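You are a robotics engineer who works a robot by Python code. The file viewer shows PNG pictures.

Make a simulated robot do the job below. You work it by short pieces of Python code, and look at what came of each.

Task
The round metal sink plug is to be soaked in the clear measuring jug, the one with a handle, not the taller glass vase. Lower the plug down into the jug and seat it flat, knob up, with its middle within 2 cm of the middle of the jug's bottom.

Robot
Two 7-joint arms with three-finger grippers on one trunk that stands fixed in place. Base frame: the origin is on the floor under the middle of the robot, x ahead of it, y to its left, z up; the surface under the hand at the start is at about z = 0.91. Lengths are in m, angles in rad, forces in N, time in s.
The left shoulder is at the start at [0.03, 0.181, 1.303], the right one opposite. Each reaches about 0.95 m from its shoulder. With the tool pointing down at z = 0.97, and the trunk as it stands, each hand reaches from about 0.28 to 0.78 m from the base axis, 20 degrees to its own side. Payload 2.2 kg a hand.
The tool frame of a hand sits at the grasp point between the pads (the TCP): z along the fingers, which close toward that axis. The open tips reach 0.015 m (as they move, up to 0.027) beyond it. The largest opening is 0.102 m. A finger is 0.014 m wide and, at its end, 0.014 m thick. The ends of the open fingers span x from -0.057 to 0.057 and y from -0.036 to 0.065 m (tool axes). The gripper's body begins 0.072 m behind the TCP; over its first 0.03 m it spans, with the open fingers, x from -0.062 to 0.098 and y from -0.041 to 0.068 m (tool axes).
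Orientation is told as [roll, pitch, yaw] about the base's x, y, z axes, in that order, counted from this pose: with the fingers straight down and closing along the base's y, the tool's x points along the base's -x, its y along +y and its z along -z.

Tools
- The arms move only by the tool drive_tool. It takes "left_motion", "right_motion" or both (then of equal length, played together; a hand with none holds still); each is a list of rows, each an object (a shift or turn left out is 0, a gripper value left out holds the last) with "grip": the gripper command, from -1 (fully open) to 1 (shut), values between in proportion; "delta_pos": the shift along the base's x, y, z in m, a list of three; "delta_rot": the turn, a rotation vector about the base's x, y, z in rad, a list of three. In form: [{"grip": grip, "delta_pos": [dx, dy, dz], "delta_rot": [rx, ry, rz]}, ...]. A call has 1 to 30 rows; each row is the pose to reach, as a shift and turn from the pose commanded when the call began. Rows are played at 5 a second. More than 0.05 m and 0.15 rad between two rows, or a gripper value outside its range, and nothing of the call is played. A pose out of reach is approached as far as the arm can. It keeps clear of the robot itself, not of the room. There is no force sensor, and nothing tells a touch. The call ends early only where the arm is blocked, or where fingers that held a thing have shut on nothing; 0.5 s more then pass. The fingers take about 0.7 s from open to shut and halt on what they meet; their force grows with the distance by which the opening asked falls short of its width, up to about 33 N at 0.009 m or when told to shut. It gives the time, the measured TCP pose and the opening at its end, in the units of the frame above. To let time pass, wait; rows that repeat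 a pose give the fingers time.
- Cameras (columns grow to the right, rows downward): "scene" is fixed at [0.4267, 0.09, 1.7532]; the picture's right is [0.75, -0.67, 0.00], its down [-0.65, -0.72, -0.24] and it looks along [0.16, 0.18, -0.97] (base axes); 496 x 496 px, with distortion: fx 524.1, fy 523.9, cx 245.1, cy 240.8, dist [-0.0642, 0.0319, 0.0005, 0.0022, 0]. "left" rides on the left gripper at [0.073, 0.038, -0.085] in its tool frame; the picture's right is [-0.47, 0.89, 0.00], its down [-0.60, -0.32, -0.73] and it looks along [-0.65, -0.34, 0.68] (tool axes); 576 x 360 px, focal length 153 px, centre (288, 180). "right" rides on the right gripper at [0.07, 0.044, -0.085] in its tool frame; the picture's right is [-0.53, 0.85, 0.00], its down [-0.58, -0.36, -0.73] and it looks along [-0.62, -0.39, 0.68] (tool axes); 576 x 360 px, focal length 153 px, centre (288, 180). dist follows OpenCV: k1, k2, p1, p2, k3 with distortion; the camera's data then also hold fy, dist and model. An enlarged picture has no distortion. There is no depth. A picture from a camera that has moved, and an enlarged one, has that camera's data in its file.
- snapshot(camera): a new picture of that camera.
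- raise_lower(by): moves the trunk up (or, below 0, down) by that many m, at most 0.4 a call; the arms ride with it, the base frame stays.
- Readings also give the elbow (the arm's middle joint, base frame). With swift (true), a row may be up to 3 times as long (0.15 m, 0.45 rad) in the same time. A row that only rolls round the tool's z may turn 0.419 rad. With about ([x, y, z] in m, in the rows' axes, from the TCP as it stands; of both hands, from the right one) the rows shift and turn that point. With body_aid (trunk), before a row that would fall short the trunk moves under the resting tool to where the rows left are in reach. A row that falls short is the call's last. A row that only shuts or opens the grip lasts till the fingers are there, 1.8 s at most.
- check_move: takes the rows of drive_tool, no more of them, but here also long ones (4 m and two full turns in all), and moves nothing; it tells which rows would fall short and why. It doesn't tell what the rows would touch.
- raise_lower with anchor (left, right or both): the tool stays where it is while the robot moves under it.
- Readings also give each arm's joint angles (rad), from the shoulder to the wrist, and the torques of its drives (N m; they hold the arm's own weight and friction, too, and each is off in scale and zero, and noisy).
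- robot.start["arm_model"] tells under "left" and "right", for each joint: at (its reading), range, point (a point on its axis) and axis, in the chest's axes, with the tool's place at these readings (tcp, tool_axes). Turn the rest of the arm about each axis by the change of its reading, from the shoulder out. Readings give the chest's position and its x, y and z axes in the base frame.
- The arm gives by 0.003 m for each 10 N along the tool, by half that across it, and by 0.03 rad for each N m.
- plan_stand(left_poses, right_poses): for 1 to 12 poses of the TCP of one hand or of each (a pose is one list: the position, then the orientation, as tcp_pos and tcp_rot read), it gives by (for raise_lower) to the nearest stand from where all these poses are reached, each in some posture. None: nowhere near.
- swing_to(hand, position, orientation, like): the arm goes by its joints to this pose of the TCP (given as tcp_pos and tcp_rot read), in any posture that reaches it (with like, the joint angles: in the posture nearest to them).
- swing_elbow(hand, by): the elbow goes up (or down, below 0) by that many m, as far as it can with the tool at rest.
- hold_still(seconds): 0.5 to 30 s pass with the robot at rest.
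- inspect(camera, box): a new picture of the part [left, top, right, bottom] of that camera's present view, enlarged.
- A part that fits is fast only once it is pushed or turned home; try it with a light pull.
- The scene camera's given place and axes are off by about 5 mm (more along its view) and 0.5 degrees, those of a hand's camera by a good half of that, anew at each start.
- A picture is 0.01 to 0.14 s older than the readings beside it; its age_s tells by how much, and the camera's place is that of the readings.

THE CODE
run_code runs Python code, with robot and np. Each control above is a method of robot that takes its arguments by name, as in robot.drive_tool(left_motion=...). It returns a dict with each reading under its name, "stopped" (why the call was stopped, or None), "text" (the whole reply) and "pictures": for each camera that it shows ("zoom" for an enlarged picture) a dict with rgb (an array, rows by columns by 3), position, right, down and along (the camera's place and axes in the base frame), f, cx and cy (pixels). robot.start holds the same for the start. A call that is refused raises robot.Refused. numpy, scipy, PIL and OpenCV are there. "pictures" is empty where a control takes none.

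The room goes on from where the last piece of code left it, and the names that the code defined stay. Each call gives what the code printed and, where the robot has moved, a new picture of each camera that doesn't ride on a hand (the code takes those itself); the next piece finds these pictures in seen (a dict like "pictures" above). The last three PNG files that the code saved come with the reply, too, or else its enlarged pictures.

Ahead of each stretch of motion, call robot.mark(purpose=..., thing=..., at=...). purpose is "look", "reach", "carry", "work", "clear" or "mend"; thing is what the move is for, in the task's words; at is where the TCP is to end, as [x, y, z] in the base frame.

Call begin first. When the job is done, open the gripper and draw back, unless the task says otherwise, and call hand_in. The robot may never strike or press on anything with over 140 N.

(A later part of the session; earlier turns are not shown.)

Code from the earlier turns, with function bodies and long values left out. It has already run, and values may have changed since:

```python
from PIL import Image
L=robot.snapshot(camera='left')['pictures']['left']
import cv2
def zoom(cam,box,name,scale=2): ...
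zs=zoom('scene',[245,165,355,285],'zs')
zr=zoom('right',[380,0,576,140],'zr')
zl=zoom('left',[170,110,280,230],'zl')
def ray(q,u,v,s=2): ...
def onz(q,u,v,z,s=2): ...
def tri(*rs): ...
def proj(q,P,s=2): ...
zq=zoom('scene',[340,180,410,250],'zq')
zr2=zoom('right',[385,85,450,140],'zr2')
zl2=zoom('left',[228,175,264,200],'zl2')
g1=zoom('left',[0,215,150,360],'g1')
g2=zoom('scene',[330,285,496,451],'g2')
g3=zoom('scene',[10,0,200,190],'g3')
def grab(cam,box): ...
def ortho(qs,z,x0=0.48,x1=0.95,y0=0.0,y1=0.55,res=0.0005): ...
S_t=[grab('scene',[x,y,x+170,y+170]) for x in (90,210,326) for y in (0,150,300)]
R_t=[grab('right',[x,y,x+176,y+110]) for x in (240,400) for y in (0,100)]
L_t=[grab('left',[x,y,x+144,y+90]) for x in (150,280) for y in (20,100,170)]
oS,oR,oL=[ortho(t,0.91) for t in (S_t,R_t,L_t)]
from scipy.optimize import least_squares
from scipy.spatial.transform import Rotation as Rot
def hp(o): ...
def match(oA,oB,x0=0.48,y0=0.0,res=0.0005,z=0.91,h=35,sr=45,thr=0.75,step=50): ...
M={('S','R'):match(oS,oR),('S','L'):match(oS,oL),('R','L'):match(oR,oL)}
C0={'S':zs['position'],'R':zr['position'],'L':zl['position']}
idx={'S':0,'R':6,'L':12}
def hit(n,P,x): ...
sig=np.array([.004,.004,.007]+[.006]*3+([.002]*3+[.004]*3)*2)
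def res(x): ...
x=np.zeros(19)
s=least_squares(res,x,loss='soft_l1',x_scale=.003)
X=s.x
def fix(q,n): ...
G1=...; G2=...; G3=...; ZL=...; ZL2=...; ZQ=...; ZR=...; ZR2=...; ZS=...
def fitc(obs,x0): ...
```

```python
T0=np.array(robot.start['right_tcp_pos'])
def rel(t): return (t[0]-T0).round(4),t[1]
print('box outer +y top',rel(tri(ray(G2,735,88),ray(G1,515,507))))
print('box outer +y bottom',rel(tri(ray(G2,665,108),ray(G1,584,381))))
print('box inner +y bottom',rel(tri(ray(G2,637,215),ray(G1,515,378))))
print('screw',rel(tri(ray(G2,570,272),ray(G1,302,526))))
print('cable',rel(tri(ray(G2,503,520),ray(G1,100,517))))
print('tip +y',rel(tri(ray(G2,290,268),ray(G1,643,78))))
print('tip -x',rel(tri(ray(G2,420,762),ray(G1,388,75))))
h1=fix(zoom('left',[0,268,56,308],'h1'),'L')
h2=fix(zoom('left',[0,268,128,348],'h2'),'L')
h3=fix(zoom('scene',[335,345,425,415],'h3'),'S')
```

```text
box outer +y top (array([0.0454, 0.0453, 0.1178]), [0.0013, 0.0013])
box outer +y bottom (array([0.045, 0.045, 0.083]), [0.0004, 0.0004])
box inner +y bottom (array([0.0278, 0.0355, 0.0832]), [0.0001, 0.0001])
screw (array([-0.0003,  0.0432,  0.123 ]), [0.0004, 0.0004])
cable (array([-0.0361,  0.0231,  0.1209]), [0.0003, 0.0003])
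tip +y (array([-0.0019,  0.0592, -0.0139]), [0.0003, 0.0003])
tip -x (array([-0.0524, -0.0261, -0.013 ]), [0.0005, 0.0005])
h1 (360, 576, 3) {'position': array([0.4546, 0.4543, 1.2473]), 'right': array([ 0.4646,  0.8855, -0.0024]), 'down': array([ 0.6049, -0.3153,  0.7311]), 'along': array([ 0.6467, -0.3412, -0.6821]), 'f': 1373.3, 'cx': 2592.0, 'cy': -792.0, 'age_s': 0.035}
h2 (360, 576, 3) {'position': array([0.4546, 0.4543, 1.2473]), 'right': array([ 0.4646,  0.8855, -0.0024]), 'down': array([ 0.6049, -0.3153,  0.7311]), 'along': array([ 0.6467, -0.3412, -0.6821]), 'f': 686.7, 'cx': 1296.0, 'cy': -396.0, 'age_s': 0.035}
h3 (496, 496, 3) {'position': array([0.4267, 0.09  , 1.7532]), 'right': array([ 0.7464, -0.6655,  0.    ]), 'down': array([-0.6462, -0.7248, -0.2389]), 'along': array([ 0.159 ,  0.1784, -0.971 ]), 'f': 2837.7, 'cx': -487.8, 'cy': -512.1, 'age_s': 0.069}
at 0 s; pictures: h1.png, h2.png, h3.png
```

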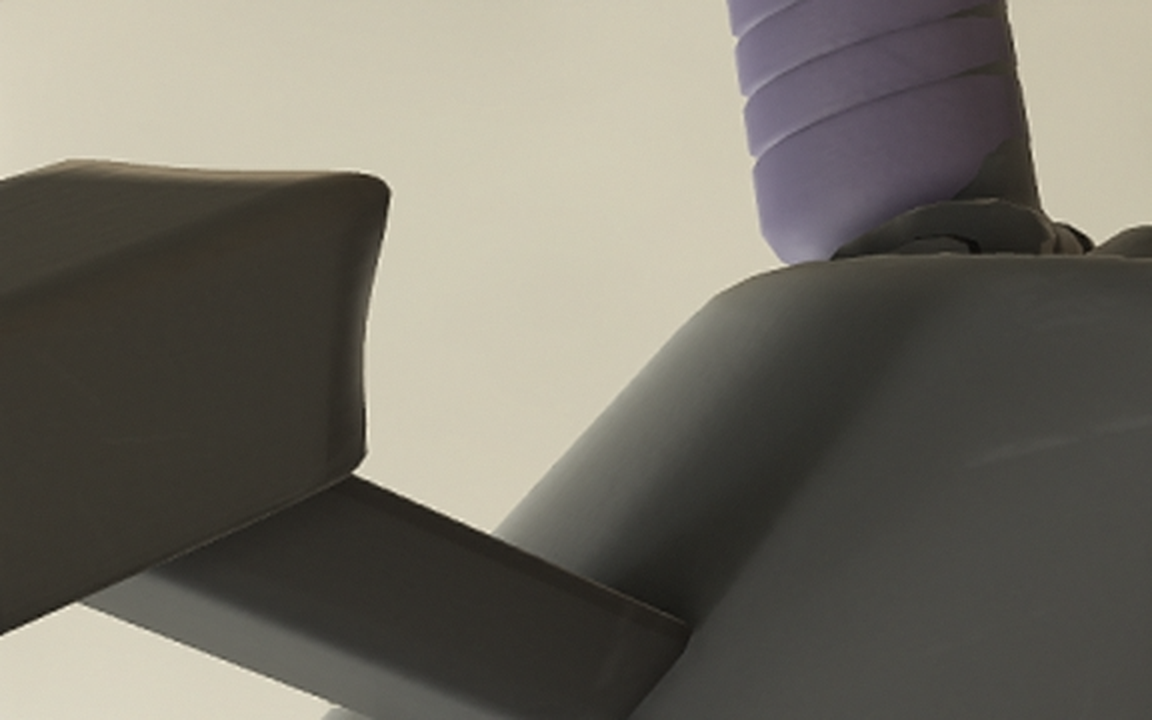

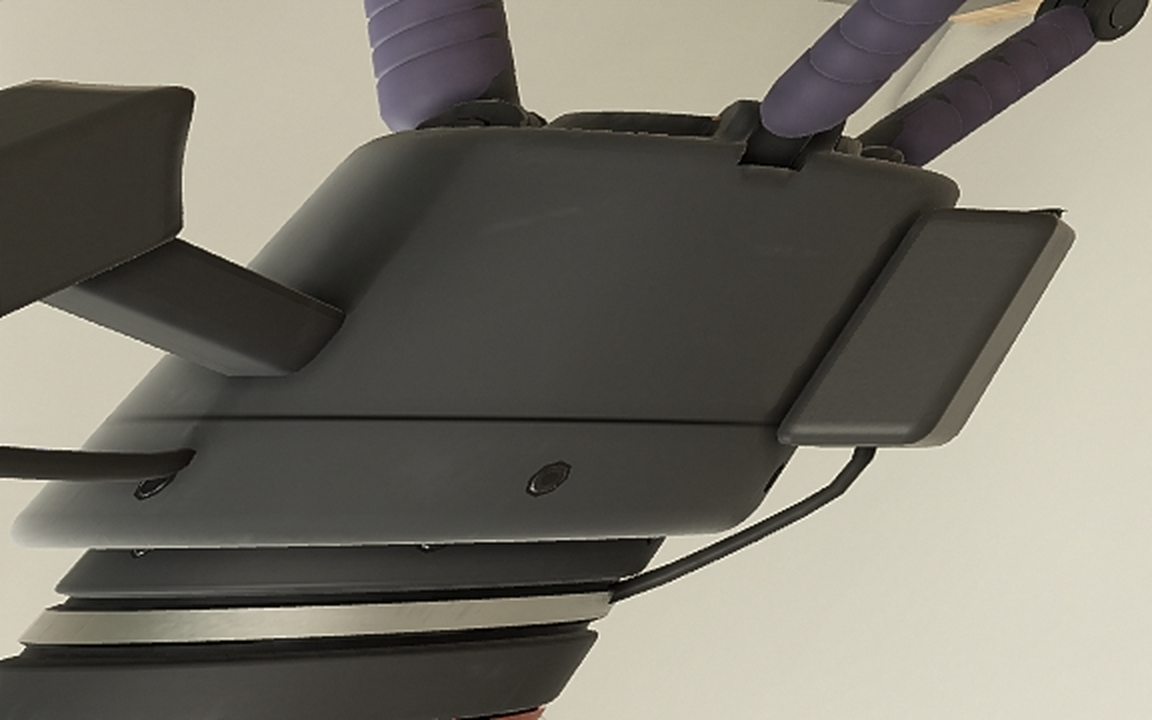

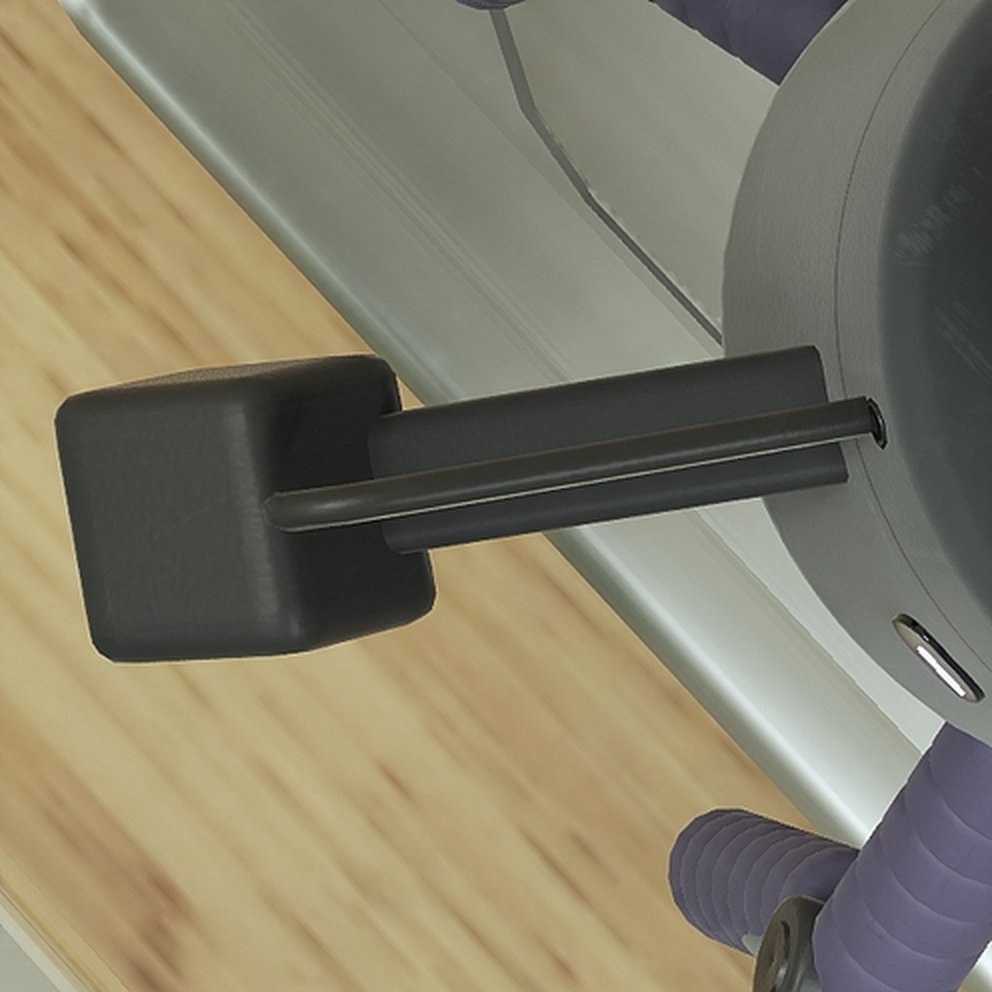

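```python
a=np.arctan2(0.044,-0.070); er=np.array([np.cos(a),np.sin(a),0]); et=np.array([np.sin(a),-np.cos(a),0])
def rt(P): d=P-T0; return np.array([d@er,d@et,d[2]]).round(4)
t=tri(ray(h3,815,348),ray(h2,292,374)); print('bracket root top corner',rt(t[0]),t[1])
t=tri(ray(h3,378,420),ray(h1,160,565)); print('bracket end top corner',rt(t[0]),t[1])
t=tri(ray(h3,385,362),ray(h1,360,460)); print('cam inner corner',rt(t[0]),t[1])
def onpl(q,u,v,off):
    o,d=ray(q,u,v); return rt(o+d*((T0+et*off-o)@et)/(d@et))
for off in(.005,.0065):
    print('under edge',onpl(h1,690,626,off),onpl(h1,352,474,off))
print('cam',onpl(h1,385,180,.012),onpl(h1,365,455,.012),onpl(h1,70,160,-.012))
J=np.array([.598,.1963]); ZRIM=1.056
outer=[(91,510),(130,350),(430,168),(600,205),(740,310),(805,490),(800,590),(778,670),(757,735),(742,800),(715,855),(685,874),(640,881),(560,873),(460,868),(350,853),(235,800),(135,690)]
inner=[(104,510),(143,355),(430,181),(793,490),(788,590),(765,668),(745,735),(729,797),(705,843),(680,860),(640,867),(560,858),(460,853),(352,838),(243,788)]
def pol(pts):
    P=np.array([onz(ZS,u,v,ZRIM)[:2]-J for u,v in pts]); return np.c_[np.degrees(np.arctan2(P[:,1],P[:,0])),np.hypot(*P.T)*1000].round(1)
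print(pol(outer));print(pol(inner)); print('handle',pol([(205,265),(300,205),(85,120),(180,62)]))
```

```text
bracket root top corner [0.0438 0.0066 0.1108] [0.0003, 0.0003]
bracket end top corner [0.0806 0.0072 0.1021] [0.0004, 0.0004]
cam inner corner [0.078  0.0115 0.0958] [0.0002, 0.0002]
under edge [0.0426 0.005  0.103 ] [0.0725 0.005  0.0961]
under edge [0.044  0.0065 0.1031] [0.0738 0.0065 0.0962]
cam [0.0923 0.012  0.0804] [0.0786 0.012  0.0955] [ 0.0911 -0.012   0.0791]
[[ 138.2   59.1]
 [ 110.2   59.3]
 [  49.5   59.8]
 [  21.1   59.5]
 [  -7.4   60.6]
 [ -39.    59.5]
 [ -55.7   59.6]
 [ -69.2   60.4]
 [ -79.7   63.1]
 [ -88.4   68.2]
 [ -96.2   72.2]
 [-100.8   72.1]
 [-106.5   69.6]
 [-116.5   63.8]
 [-131.2   60.7]
 [-148.3   60.6]
 [-167.8   60.9]
 [ 168.8   60.4]]
[[ 138.2   56.9]
 [ 110.    57. ]
 [  49.6   57.5]
 [ -38.9   57.5]
 [ -56.1   57.7]
 [ -69.9   58.4]
 [ -80.8   61.5]
 [ -89.4   66.4]
 [ -96.2   69.7]
 [-100.4   69.7]
 [-105.6   67.6]
 [-115.8   61.4]
 [-131.1   58.2]
 [-148.6   58.1]
 [-167.9   58.5]]
handle [[91.1 58.3]
 [72.  58.2]
 [89.2 91.1]
 [77.  90.3]]
at 0 s; pictures: none, as the robot has not moved
```

```python
TL=np.array(robot.start['left_tcp_pos'])
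for nm,(u,v),z in (('box top outer',(722,88),.119),('box bottom outer',(752,195),.083),('box top far',(603,54),.119),('box bot inner',(737,235),.083),('screw',(663,445),.123),('screw2',(451,481),.123),('bracket root top',(348,405),.1108),('bracket end top',(183,470),.1021)):
    d=onz(G3,u,v,TL[2]+z)-TL; print(nm,d.round(4),np.degrees(np.arctan2(d[1],d[0])).round(1),np.hypot(*d[:2]).round(4))
for nm,(u,v),z in (('R box top +',(738,85),.119),('R box top -',(910,140),.119),('R in',(900,195),.119)):
    d=onz(G2,u,v,T0[2]+z)-T0; print(nm,d.round(4),np.degrees(np.arctan2(d[1],d[0])).round(1),np.hypot(*d[:2]).round(4))
print('vase',onz(fix(L,'L'),795,385,.91))
PL=np.array([.7454,.1483])
for hand,T in(('left',TL),('right',T0)):
    rows=[dict(delta_pos=list(np.array(p)-T),delta_rot=[0,0,np.radians(-128)]) for p in([.72,.17,1.11],[*PL,.953],[.72,.16,1.12],[.6,.207,1.12],[.6,.207,.956])]
    try: print(hand,robot.check_move(**{hand+'_motion':rows})['text'])
    except robot.Refused as e: print(e)
f1=fix(zoom('left',[110,222,150,252],'f1'),'L')
f2=fix(zoom('left',[240,190,330,280],'f2'),'L')
f3=fix(zoom('left',[180,180,240,220],'f3'),'L')
```

```text
box top outer [0.0604 0.0176 0.119 ] 16.2 0.0629
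box bottom outer [0.0607 0.0185 0.083 ] 17.0 0.0635
box top far [0.0475 0.0403 0.119 ] 40.3 0.0623
box bot inner [0.052  0.0131 0.083 ] 14.1 0.0536
screw [-0.0005 -0.0399  0.123 ] -90.7 0.0399
screw2 [-0.036  -0.0182  0.123 ] -153.2 0.0403
bracket root top [-0.0392  0.0172  0.1108] 156.3 0.0428
bracket end top [-0.072   0.0343  0.1021] 154.5 0.0798
R box top + [0.0444 0.0451 0.119 ] 45.5 0.0633
R box top - [0.0586 0.02   0.119 ] 18.8 0.062
R in [0.0507 0.0151 0.119 ] 16.6 0.0528
vase [1.01584395 0.60225988 0.91      ]
left every row is in reach
right right hand would fall short: row 1, 2, 3, 4 (row 1: the arm is stretched; short by 0.055 m and 0.489 rad; another posture of the arm reaches the last pose; with body_aid the robot looks for a place from which the rows are in reach)
f1 (360, 576, 3) {'position': array([0.4546, 0.4543, 1.2473]), 'right': array([ 0.4646,  0.8855, -0.0024]), 'down': array([ 0.6049, -0.3153,  0.7311]), 'along': array([ 0.6467, -0.3412, -0.6821]), 'f': 1831.1, 'cx': 2184.0, 'cy': -504.0, 'age_s': 0.035}
f2 (360, 576, 3) {'position': array([0.4546, 0.4543, 1.2473]), 'right': array([ 0.4646,  0.8855, -0.0024]), 'down': array([ 0.6049, -0.3153,  0.7311]), 'along': array([ 0.6467, -0.3412, -0.6821]), 'f': 610.4, 'cx': 300.0, 'cy': -40.0, 'age_s': 0.035}
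f3 (360, 576, 3) {'position': array([0.4546, 0.4543, 1.2473]), 'right': array([ 0.4646,  0.8855, -0.0024]), 'down': array([ 0.6049, -0.3153,  0.7311]), 'along': array([ 0.6467, -0.3412, -0.6821]), 'f': 1373.3, 'cx': 990.0, 'cy': 0.0, 'age_s': 0.035}
at 0 s; pictures: scene, f1.png, f2.png, f3.png
```

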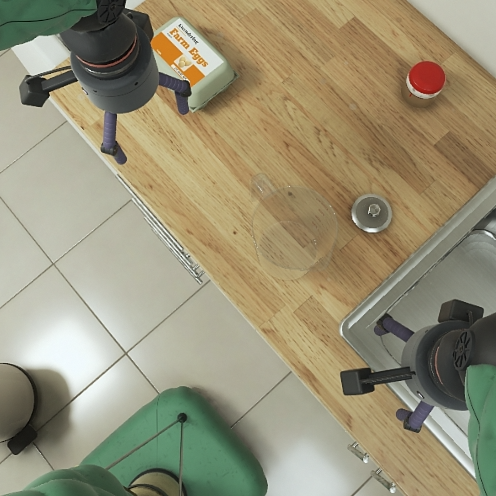

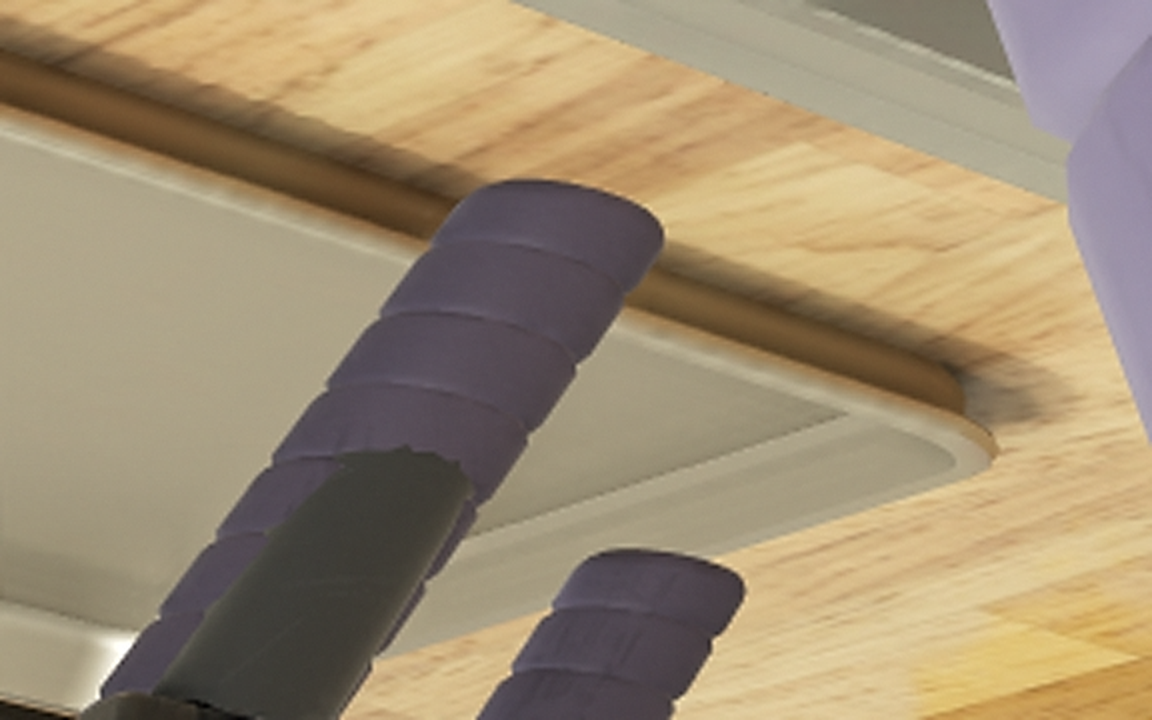

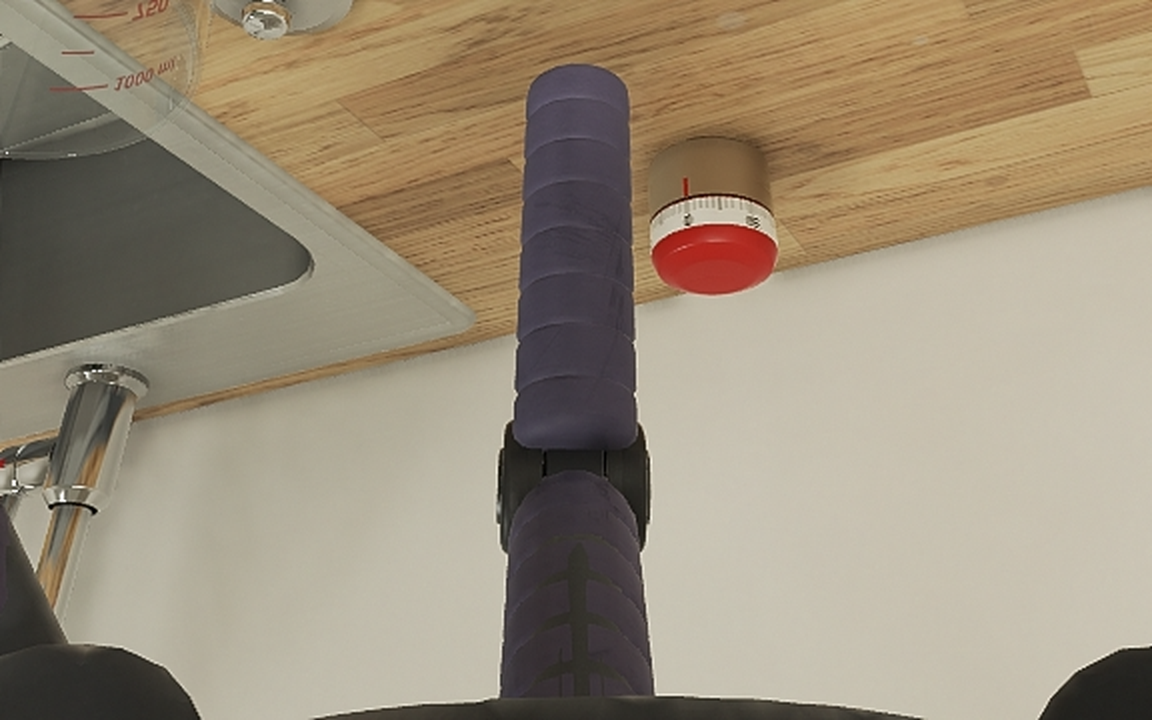

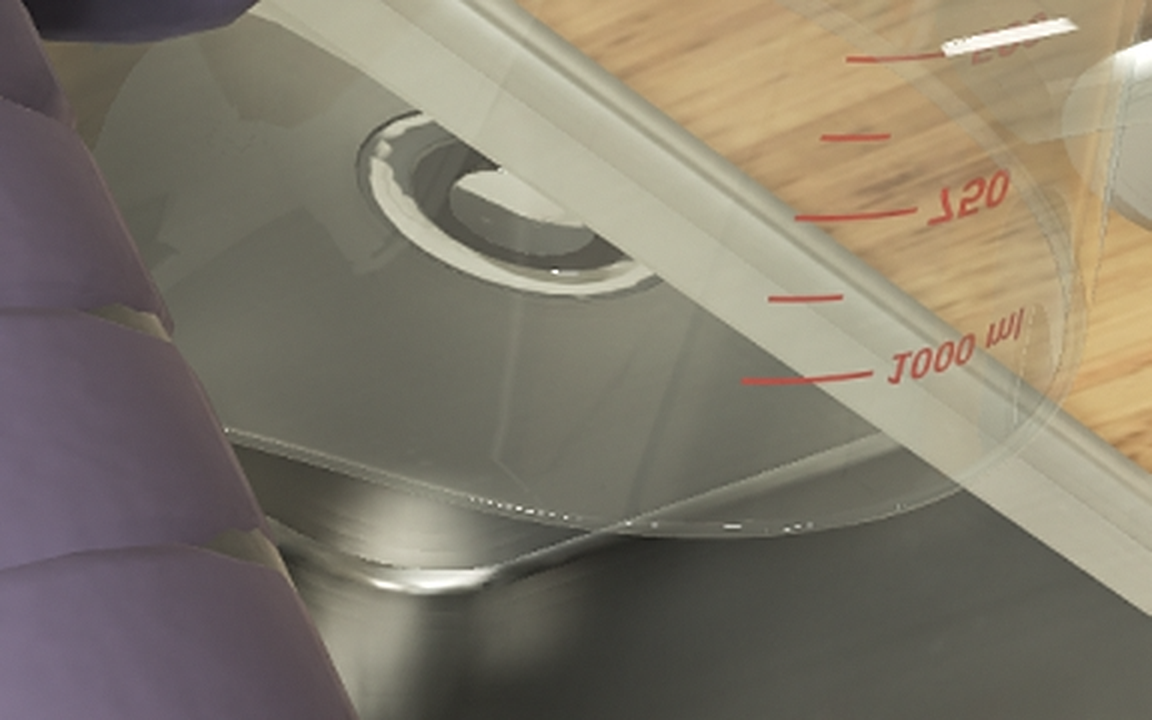

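```python
YAW=np.radians(-125.5)
def ease(n,r=0.2):
    t=(np.arange(n)+.5)/n; v=np.minimum(1,np.minimum(t,1-t)/r); s=np.cumsum(v); return s/s[-1]
def bez(pts,s):
    pts=np.array(pts,float); t=np.linspace(0,1,400)[:,None]; P=[p[None] for p in pts]
    while len(P)>1: P=[(1-t)*a+t*b for a,b in zip(P[:-1],P[1:])]
    P=P[0]; l=np.r_[0,np.cumsum(np.linalg.norm(np.diff(P,axis=0),axis=1))]; l/=l[-1]
    return np.stack([np.interp(s,l,P[:,k]) for k in range(3)],1)
s=ease(19); goal=np.array([.7454,.1478,1.02])
P=bez([TL,[.66,.29,1.16],[.7454,.1478,1.17],goal],s)
print(np.c_[P,np.hypot(*(P[:,:2]-J).T)].round(3), np.abs(np.diff(np.r_[0,s])*YAW).max())
rows=[dict(delta_pos=(p-TL).tolist(),delta_rot=[0,0,float(YAW*k)],grip=float(-1+1.1*min(1,k/0.6))) for p,k in zip(P,s)]
ck=robot.check_move(left_motion=rows)['text'];print(ck)
if 'every row' in ck:
    robot.mark(purpose='reach',thing='sink plug',at=[.7454,.1478,.954])
    r1=robot.drive_tool(left_motion=rows); print(r1['text'])
    L1=robot.snapshot(camera='left')['pictures']['left']; Image.fromarray(L1['rgb']).resize((1152,720),Image.LANCZOS).save('L1.png')
    R1=robot.snapshot(camera='right')['pictures']['right']; Image.fromarray(R1['rgb']).resize((1152,720),Image.LANCZOS).save('R1.png')
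```

```text
[[0.528 0.413 1.163 0.227]
 [0.536 0.405 1.162 0.218]
 [0.55  0.392 1.162 0.202]
 [0.568 0.374 1.162 0.18 ]
 [0.587 0.354 1.162 0.158]
 [0.605 0.333 1.161 0.137]
 [0.624 0.312 1.16  0.119]
 [0.642 0.291 1.158 0.104]
 [0.659 0.27  1.155 0.095]
 [0.676 0.248 1.15  0.093]
 [0.692 0.226 1.144 0.099]
 [0.707 0.205 1.134 0.11 ]
 [0.721 0.186 1.12  0.123]
 [0.732 0.169 1.101 0.137]
 [0.74  0.157 1.077 0.147]
 [0.744 0.15  1.053 0.153]
 [0.745 0.148 1.035 0.155]
 [0.745 0.148 1.024 0.155]
 [0.745 0.148 1.02  0.155]] 0.1440047612934422
every row is in reach
time_s: 5.2
left_tcp_pos: [0.7453, 0.1469, 1.0208]
left_tcp_rot: [0.0, -0.001, -2.185]
left_opening: 0.0438
left_joint angles: [-0.023, 1.412, -0.082, 0.625, -0.374, 1.218, -2.026]
left_joint torques: [-8.77, -21.65, -14.48, -6.63, -0.08, -0.19, 0.01]
left_elbow: [0.4022, 0.1842, 1.3404]
right_tcp_pos: [0.5738, -0.0353, 1.1205]
right_tcp_rot: [-0.002, 0.001, 0.0]
right_opening: 0.0996
right_joint angles: [-0.279, 0.696, 0.26, 1.424, -0.435, 0.906, 0.574]
right_joint torques: [-7.98, -18.79, -14.27, -5.0, 0.08, 0.27, 0.12]
right_elbow: [0.3127, -0.1807, 1.5404]
left joints allow a turn about the tool's z of: [0.873, -5.061]
trunk travel left (down, up): [-0.387, 0.153]
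chest position: [0.0053, 0.0012, 1.3019]
chest axes: [[1.0, 0.0, -0.0043], [0.0, 1.0, -0.0003], [0.0043, 0.0003, 1.0]]
at 5 s; pictures: scene, L1.png, R1.png
```

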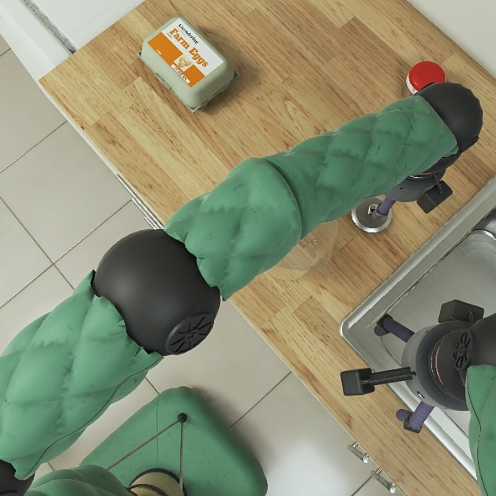

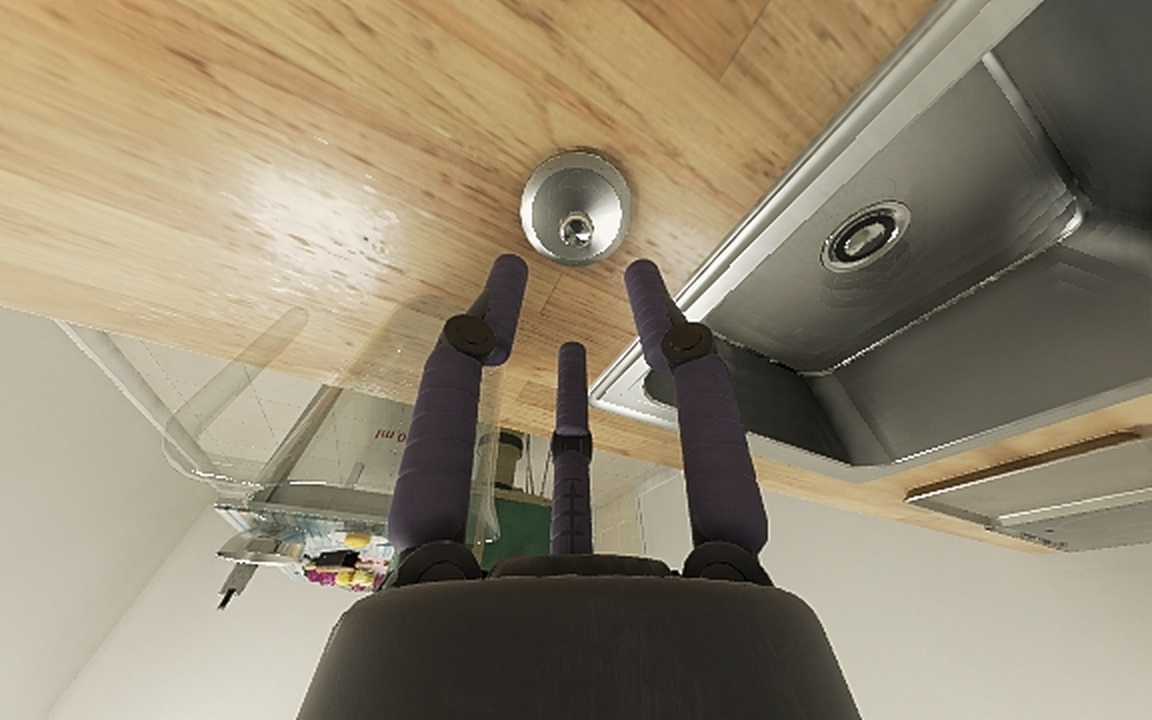

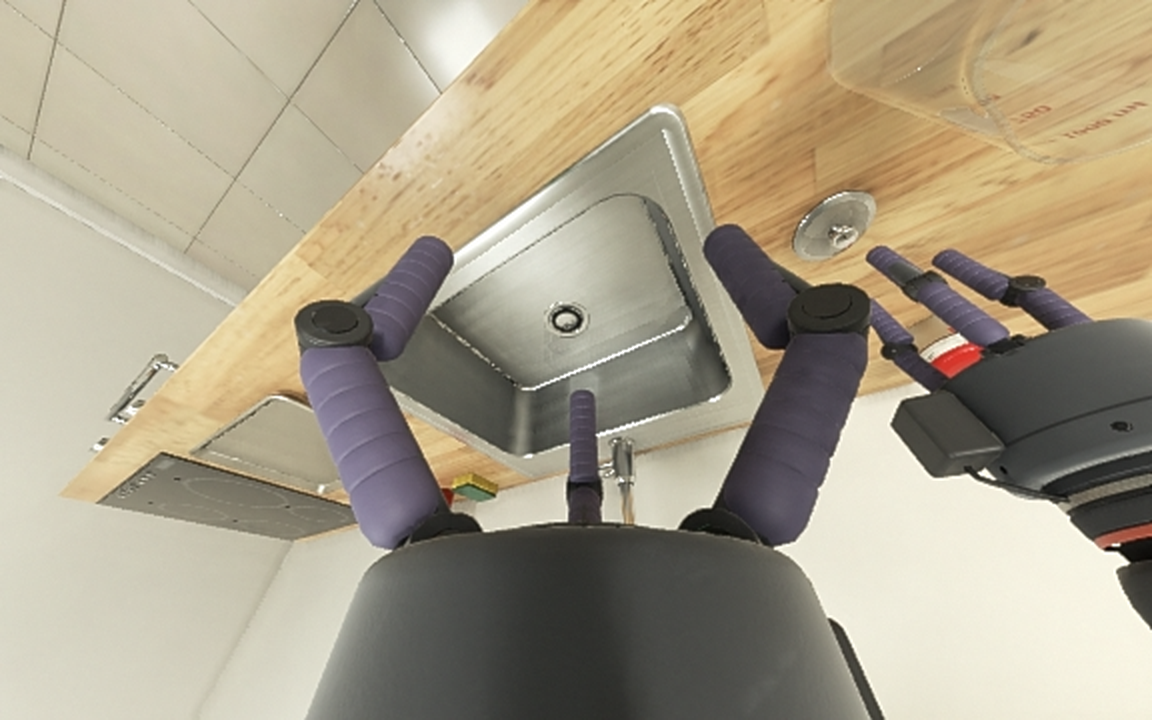

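```python
k1=zoom('left',[232,70,344,140],'k1')
k2=zoom('left',[200,225,296,285],'k2')
k3=zoom('right',[420,110,532,180],'k3')
L1_t=[grab('left',[x,y,x+192,y+120]) for x in (0,140,280) for y in (0,100)]
```

```text
k1 (360, 576, 3) {'position': array([0.8194, 0.185 , 1.108 ]), 'right': array([ 4.548e-01, -8.906e-01,  2.000e-04]), 'down': array([-0.6044, -0.3084,  0.7346]), 'along': array([-0.6541, -0.3342, -0.6786]), 'f': 784.7, 'cx': 288.0, 'cy': 565.7, 'age_s': 0.048}
k2 (360, 576, 3) {'position': array([0.8194, 0.185 , 1.108 ]), 'right': array([ 4.548e-01, -8.906e-01,  2.000e-04]), 'down': array([-0.6044, -0.3084,  0.7346]), 'along': array([-0.6541, -0.3342, -0.6786]), 'f': 915.5, 'cx': 528.0, 'cy': -270.0, 'age_s': 0.048}
k3 (360, 576, 3) {'position': array([0.5034, 0.0087, 1.2039]), 'right': array([ 5.346e-01,  8.451e-01, -7.000e-04]), 'down': array([ 0.5773, -0.3646,  0.7306]), 'along': array([ 0.6171, -0.391 , -0.6828]), 'f': 784.7, 'cx': -678.9, 'cy': 360.0, 'age_s': 0.023}
at 5 s; pictures: k1.png, k2.png, k3.png
```

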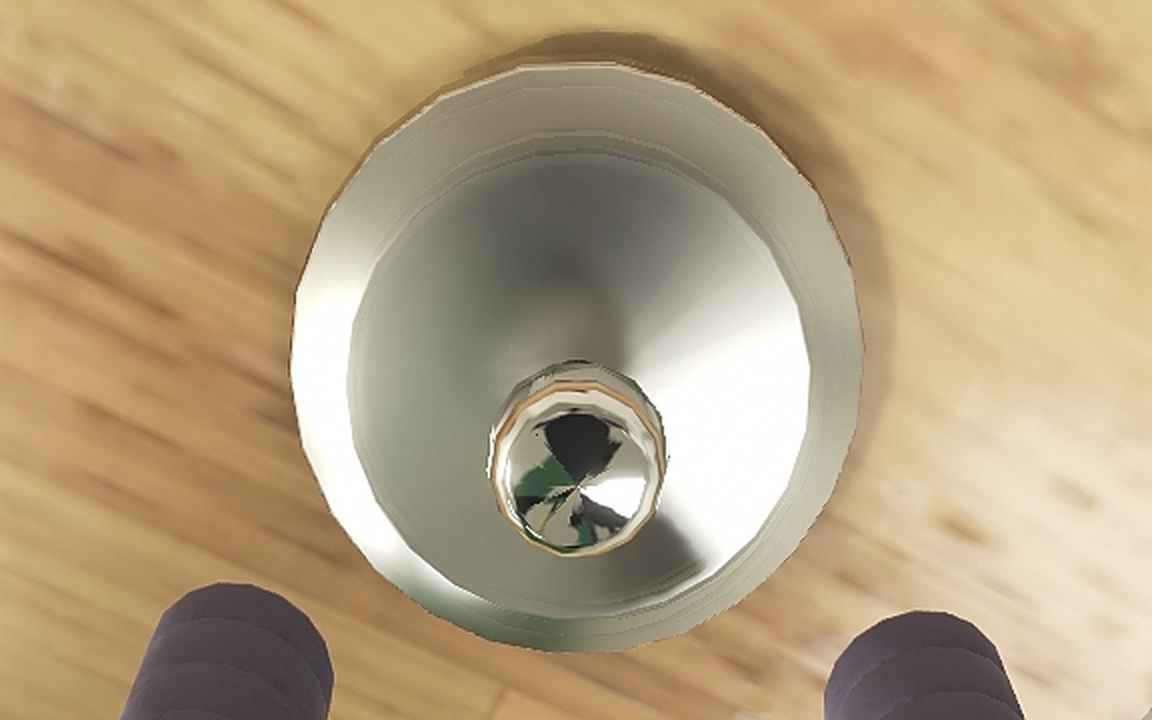

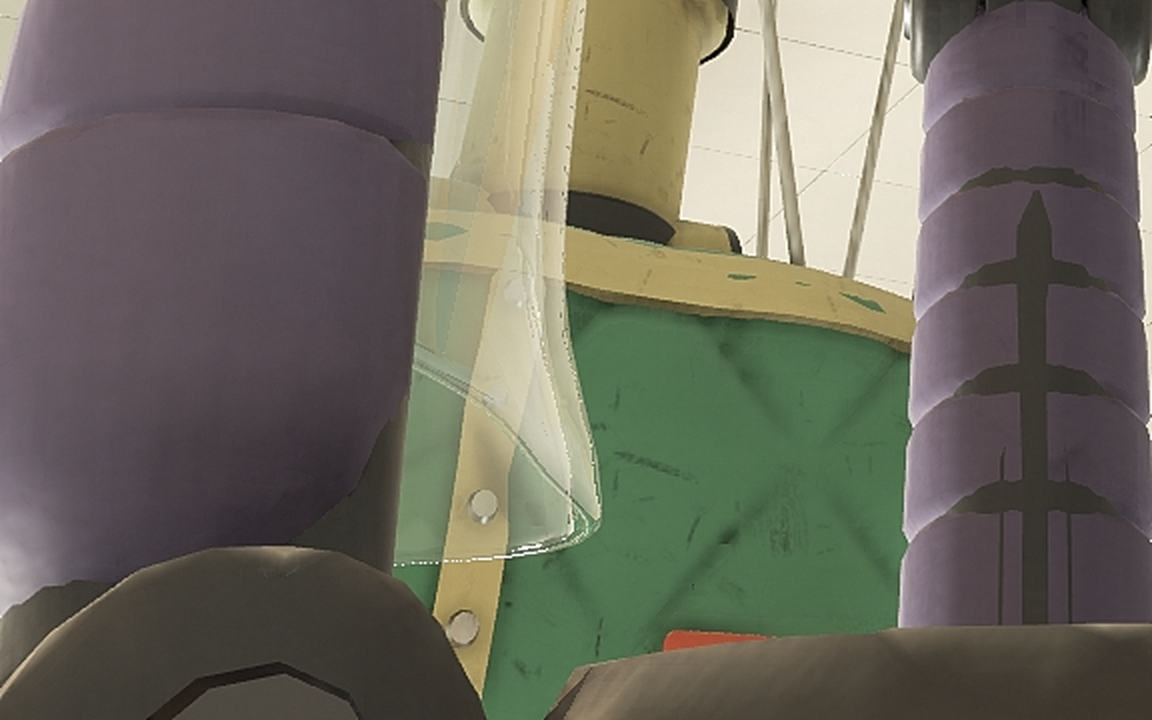

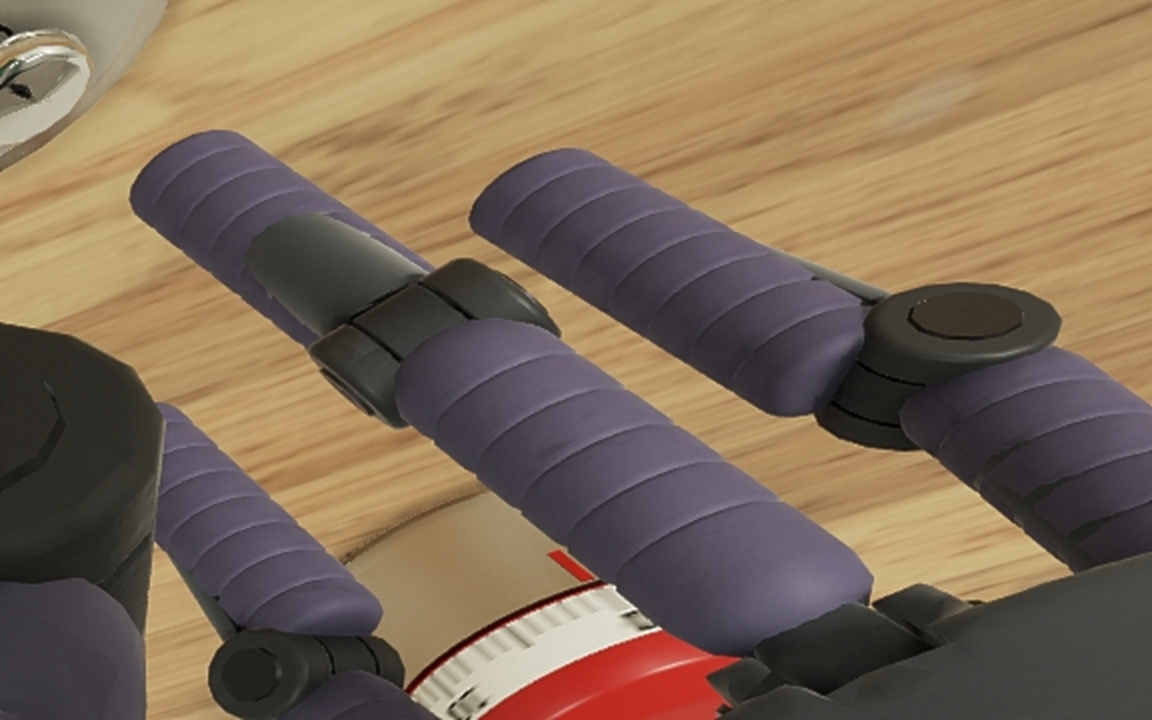

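```python
oL1=ortho(L1_t,0.91)
M[('S','L1')]=match(oS,oL1); print(len(M[('S','L1')]))
def Ax(q): return np.stack([q['right'],q['down'],q['along']],1)
views={'S':(zs,0),'R':(zr,1),'L':(zl,2),'L1':(k1,2)}
def corr(n,x,q=None,mount=None):
    if q is None: q,mount=views[n]
    A=Ax(q); dp=A@x[6*mount:6*mount+3]; dr=A@x[6*mount+3:6*mount+6]
    if n in views and n!='S':
        i=22+6*(list(views).index(n)-1); dp=dp+x[i:i+3]; dr=dr+x[i+3:i+6]
    return dp,Rot.from_rotvec(dr)
def fix2(q,n,x=None,mount=None):
    x=X2 if x is None else x
    dp,Rr=corr(n,x) if n in views else corr(n,x,q,mount)
    q=dict(q); q['position']=q['position']+dp
    for k in('right','down','along'): q[k]=Rr.apply(q[k])
    return q
def hit2(n,P,x):
    dp,Rr=corr(n,x); c=views[n][0]['position']; d=Rr.apply(P-c); o=c+dp
    return (o+d*((x[18]-o[2])/d[:,2])[:,None])[:,:2]
kn=[('S',zq,489,411),('R',zr2,642,452),('L',zl2,580,523),('L1',k1,577,487)]
def res2(x):
    r=[((hit2(a,m[:,0],x)-hit2(b,m[:,1],x))/0.0004).ravel() for (a,b),m in M.items()]
    for n,q,u,v in kn:
        o,d=ray(fix2(q,n,x),u,v); r.append(np.cross(x[19:22]-o,d)/0.0003)
    nv=len(views)-1
    return np.concatenate(r+[x[:18]/sig,[(x[18]-.91)/.004],x[22:]/np.tile([.0004]*3+[.0015]*3,nv)])
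x=np.zeros(22+18);x[18]=.91;x[19:22]=[.7454,.1483,.935]
s=least_squares(res2,x,loss='soft_l1',x_scale=.003); X2=s.x
np.set_printoptions(suppress=True,linewidth=150)
print(X2.round(4)); print(np.sqrt(np.diag(np.linalg.inv(s.jac.T@s.jac))).round(4))
ZS,ZR,ZL,ZQ,ZR2,ZL2,K1,K2,F3=fix2(zs,'S'),fix2(zr,'R'),fix2(zl,'L'),fix2(zq,'S'),fix2(zr2,'R'),fix2(zl2,'L'),fix2(k1,'L1'),fix2(k2,'L1'),None
rimobs=lambda:[(ZS,[(91,510),(130,350),(430,168),(600,205),(735,310),(805,490),(138,690),(237,798)]),(ZR,[(900,421),(1000,412),(1140,372),(840,413)]),(ZL,[(600,593),(550,598),(640,568)])]
c,e=fitc(rimobs(),[.6,.19,1.05,.06]);print('rim',c,e); J=c[:2];ZRIM=c[2]
print('spout tip',tri(ray(ZS,703,864),ray(K2,601,527)))
es=np.array([np.cos(np.radians(-98)),np.sin(np.radians(-98)),0]); ns=np.array([-es[1],es[0],0])
for u,v in[(586,0),(575,130),(565,230),(566,290),(575,360),(590,430),(599,490),(602,525)]:
    o,d=ray(K2,u,v); Pp=o+d*((np.r_[J,0]-o)@ns)/(d@ns); print('spout outer r,z',round((Pp-np.r_[J,0])@es,4),round(Pp[2],4))
k4=zoom('left',[224,115,352,195],'k4')
k5=zoom('right',[435,175,531,245],'k5')
k6=zoom('scene',[360,140,470,250],'k6')
```

```text
48
[-0.0034 -0.0017  0.0104  0.0016 -0.0062  0.0056  0.0018  0.0038 -0.0003 -0.0012 -0.0013  0.0003 -0.0012 -0.0001  0.0054 -0.0043  0.0065  0.0018
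  0.9109  0.7464  0.1477  0.9363  0.0001  0.      0.0001 -0.0002 -0.0001 -0.0002 -0.     -0.      0.      0.0007 -0.0019 -0.0002 -0.     -0.
 -0.0001  0.0008 -0.      0.0004]
[0.0013 0.0011 0.0037 0.0011 0.0014 0.0031 0.0011 0.0018 0.0013 0.0017 0.0026 0.0024 0.0009 0.0013 0.0018 0.0015 0.0027 0.0024 0.0019 0.001  0.0008
 0.0019 0.0004 0.0004 0.0004 0.0014 0.0014 0.0015 0.0004 0.0004 0.0004 0.0012 0.0016 0.0011 0.0004 0.0004 0.0004 0.0014 0.0012 0.0011]
rim [0.6002 0.1958 1.0559 0.0595] 0.0017
spout tip (array([0.5904, 0.1245, 1.0544]), [0.0003, 0.0003])
spout outer r,z 0.0599 0.9959
spout outer r,z 0.0615 1.0125
spout outer r,z 0.0624 1.0243
spout outer r,z 0.0638 1.0309
spout outer r,z 0.0662 1.0381
spout outer r,z 0.0693 1.045
spout outer r,z 0.0715 1.0508
spout outer r,z 0.0724 1.0541
k4 (360, 576, 3) {'position': array([0.8194, 0.185 , 1.108 ]), 'right': array([ 0.4548, -0.8906,  0.0002]), 'down': array([-0.6044, -0.3084,  0.7346]), 'along': array([-0.6541, -0.3342, -0.6786]), 'f': 686.7, 'cx': 288.0, 'cy': 292.5, 'age_s': 0.048}
k5 (360, 576, 3) {'position': array([0.5034, 0.0087, 1.2039]), 'right': array([ 0.5346,  0.8451, -0.0007]), 'down': array([ 0.5773, -0.3646,  0.7306]), 'along': array([ 0.6171, -0.391 , -0.6828]), 'f': 784.7, 'cx': -714.9, 'cy': 25.7, 'age_s': 0.023}
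k6 (496, 496, 3) {'position': array([0.4267, 0.09  , 1.7532]), 'right': array([ 0.7464, -0.6655,  0.    ]), 'down': array([-0.6462, -0.7248, -0.2389]), 'along': array([ 0.159 ,  0.1784, -0.971 ]), 'f': 2319.8, 'cx': -509.5, 'cy': 453.3, 'age_s': 0.082}
at 5 s; pictures: k4.png, k5.png, k6.png
```

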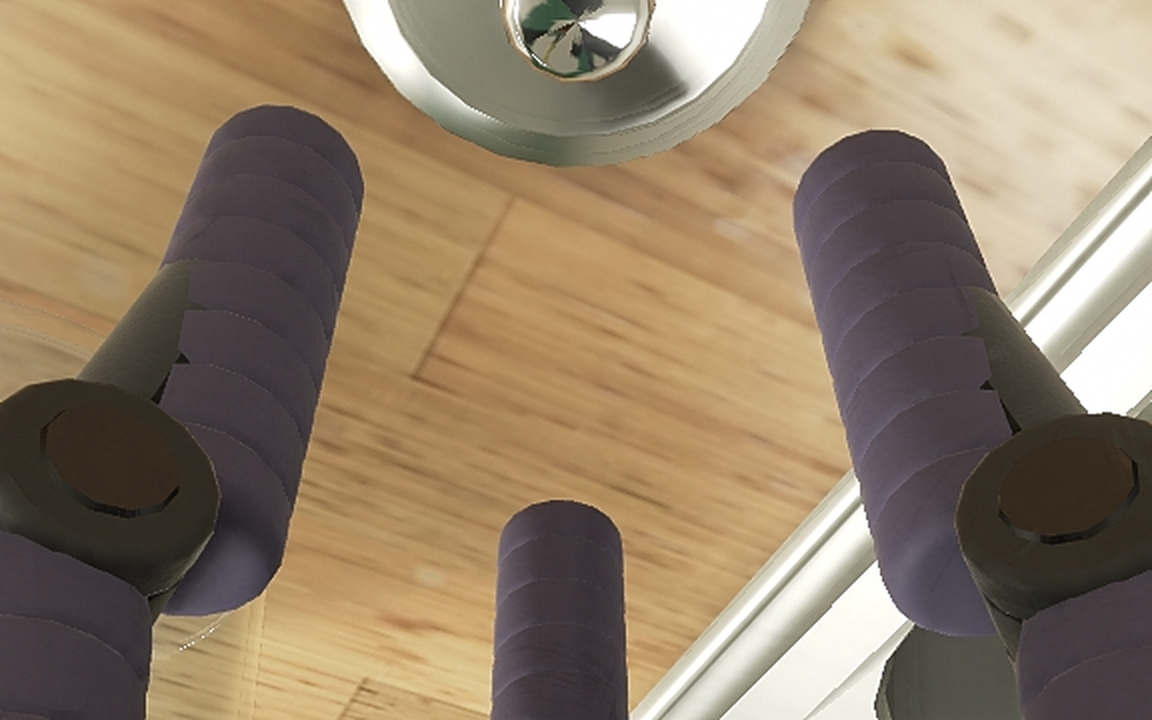

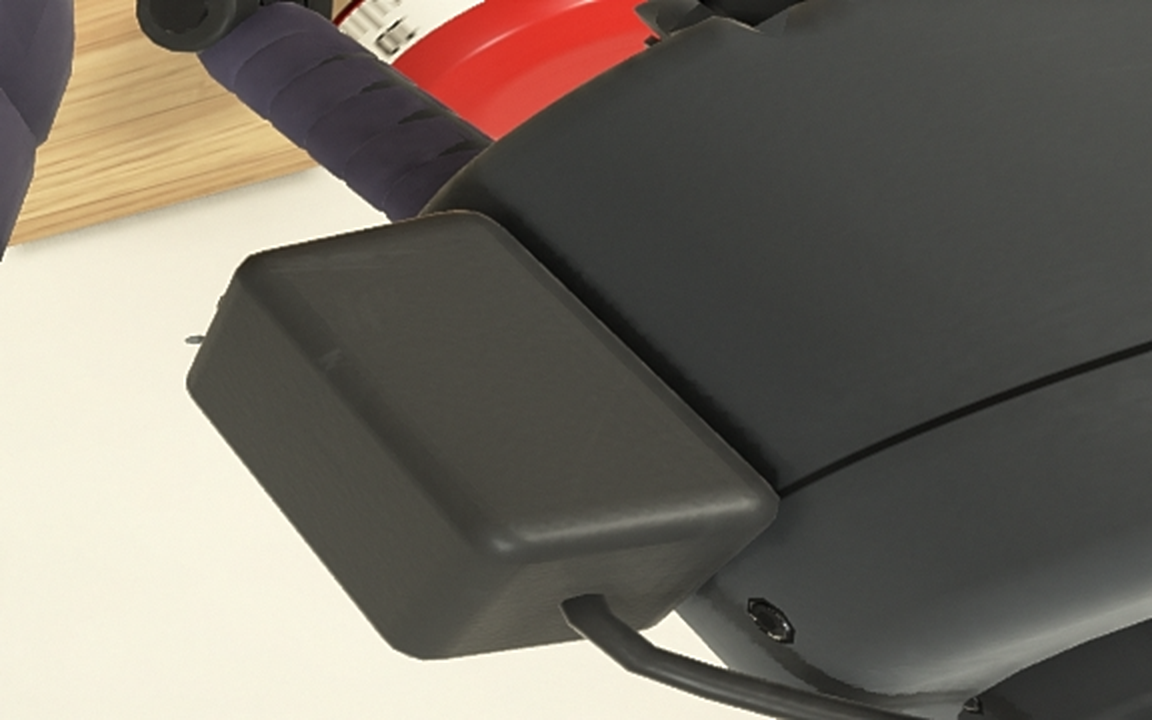

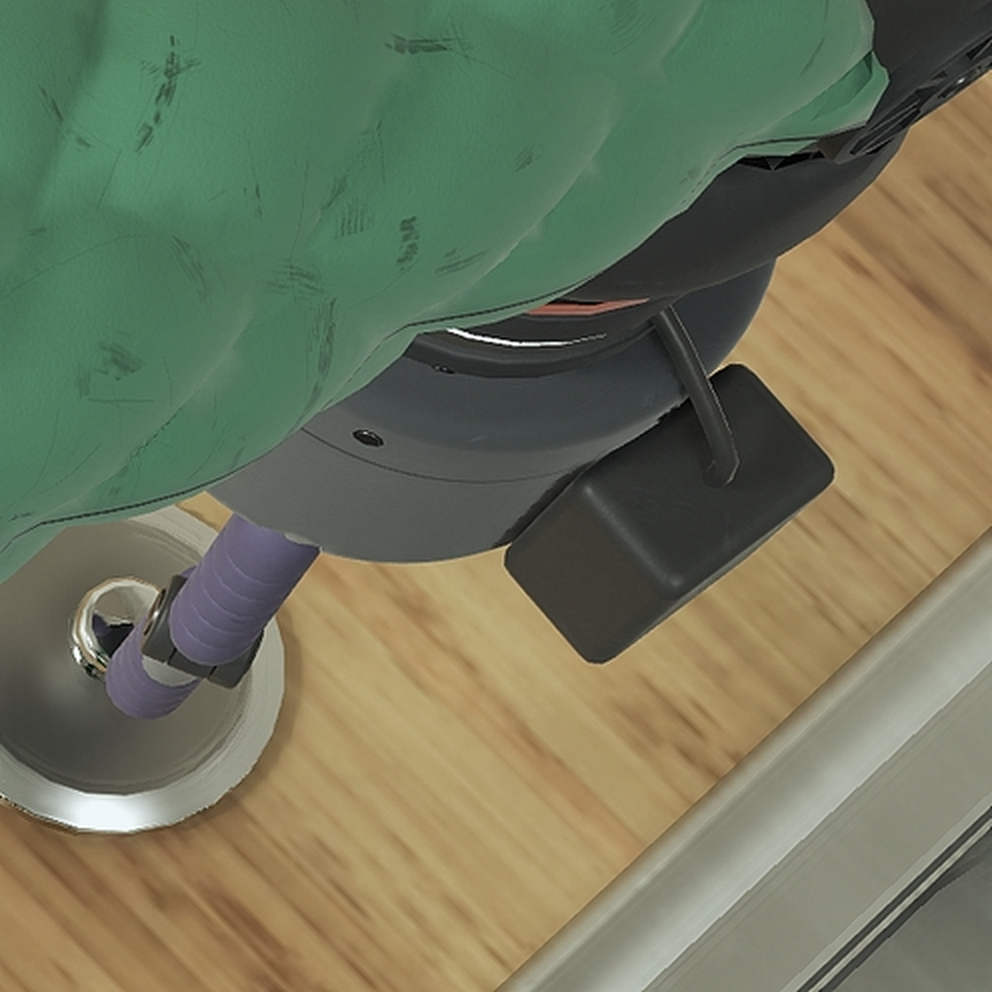

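```python
K3,K4,K5,K6=fix2(k3,'R'),fix2(k4,'L1'),fix2(k5,'R'),fix2(k6,'S')
T1=np.array(r1['left_tcp_pos'])
def show(nm,t):
    d=t[0]-T1; print(nm,d.round(4),'ang',np.degrees(np.arctan2(d[1],d[0])).round(1),'r',np.hypot(*d[:2]).round(4),t[1])
show('tip -155',tri(ray(K4,560,543),ray(K3,192,175),ray(K6,146,683)))
show('tip 85',tri(ray(K4,283,181),ray(K3,535,195)))
show('box top outer a',tri(ray(K5,497,548),ray(K6,676,584)))
show('box top inner a',tri(ray(K5,755,505),ray(K6,587,488)))
show('box top outer b',tri(ray(K5,412,655),ray(K6,830,472)))
show('box bot outer a',tri(ray(K5,245,263),ray(K6,595,661)))
show('cable',tri(ray(K5,583,610),ray(K6,717,475)))
print('disc',fitc([(ZQ,[(163,480),(420,199),(733,490),(490,742),(255,260),(680,320),(270,680),(690,630)]),(ZR2,[(300,490),(410,596),(838,240),(740,140),(455,242),(570,570),(800,360)]),(K1,[(292,370),(575,64),(862,360),(580,653)])],[.75,.14,.915,.033]))
print('stem base',tri(ray(ZR2,578,400),ray(ZL2,604,412)))
KN=X2[19:22]
# knob side profile: draw rings
from PIL import ImageDraw
im=Image.fromarray(zr2['rgb']).resize((2304,1440),Image.LANCZOS); d=ImageDraw.Draw(im)
th=np.linspace(0,2*np.pi,80)
for dz,col in((-.002,'red'),(-.005,'green'),(-.007,'blue')):
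    uv=proj(ZR2,KN+np.c_[.0101*np.cos(th),.0101*np.sin(th),np.full(80,dz)],4)
    for u,v in uv: d.ellipse([u-1,v-1,u+1,v+1],fill=col)
im.crop((980,660,1520,1080)).resize((1080,840)).save('ov.png')
```

```text
tip -155 [-0.0281 -0.0118 -0.0233] ang -157.2 r 0.0305 [0.0003, 0.0005, 0.0005]
tip 85 [ 0.0019  0.0301 -0.0227] ang 86.4 r 0.0302 [0.0, 0.0]
box top outer a [-0.0197 -0.0582  0.118 ] ang -108.7 r 0.0614 [0.0002, 0.0002]
box top inner a [-0.0188 -0.0404  0.1181] ang -115.0 r 0.0446 [0.0, 0.0]
box top outer b [ 0.0073 -0.0611  0.1186] ang -83.2 r 0.0615 [0.0, 0.0]
box bot outer a [-0.0206 -0.0587  0.0852] ang -109.3 r 0.0622 [0.0001, 0.0001]
cable [-0.0055 -0.0511  0.1206] ang -96.1 r 0.0514 [0.0001, 0.0001]
disc (array([0.7465, 0.1475, 0.9157, 0.0335]), np.float64(0.0013))
stem base (array([0.7465, 0.148 , 0.9199]), [0.0002, 0.0002])
at 5 s; pictures: ov.png
```

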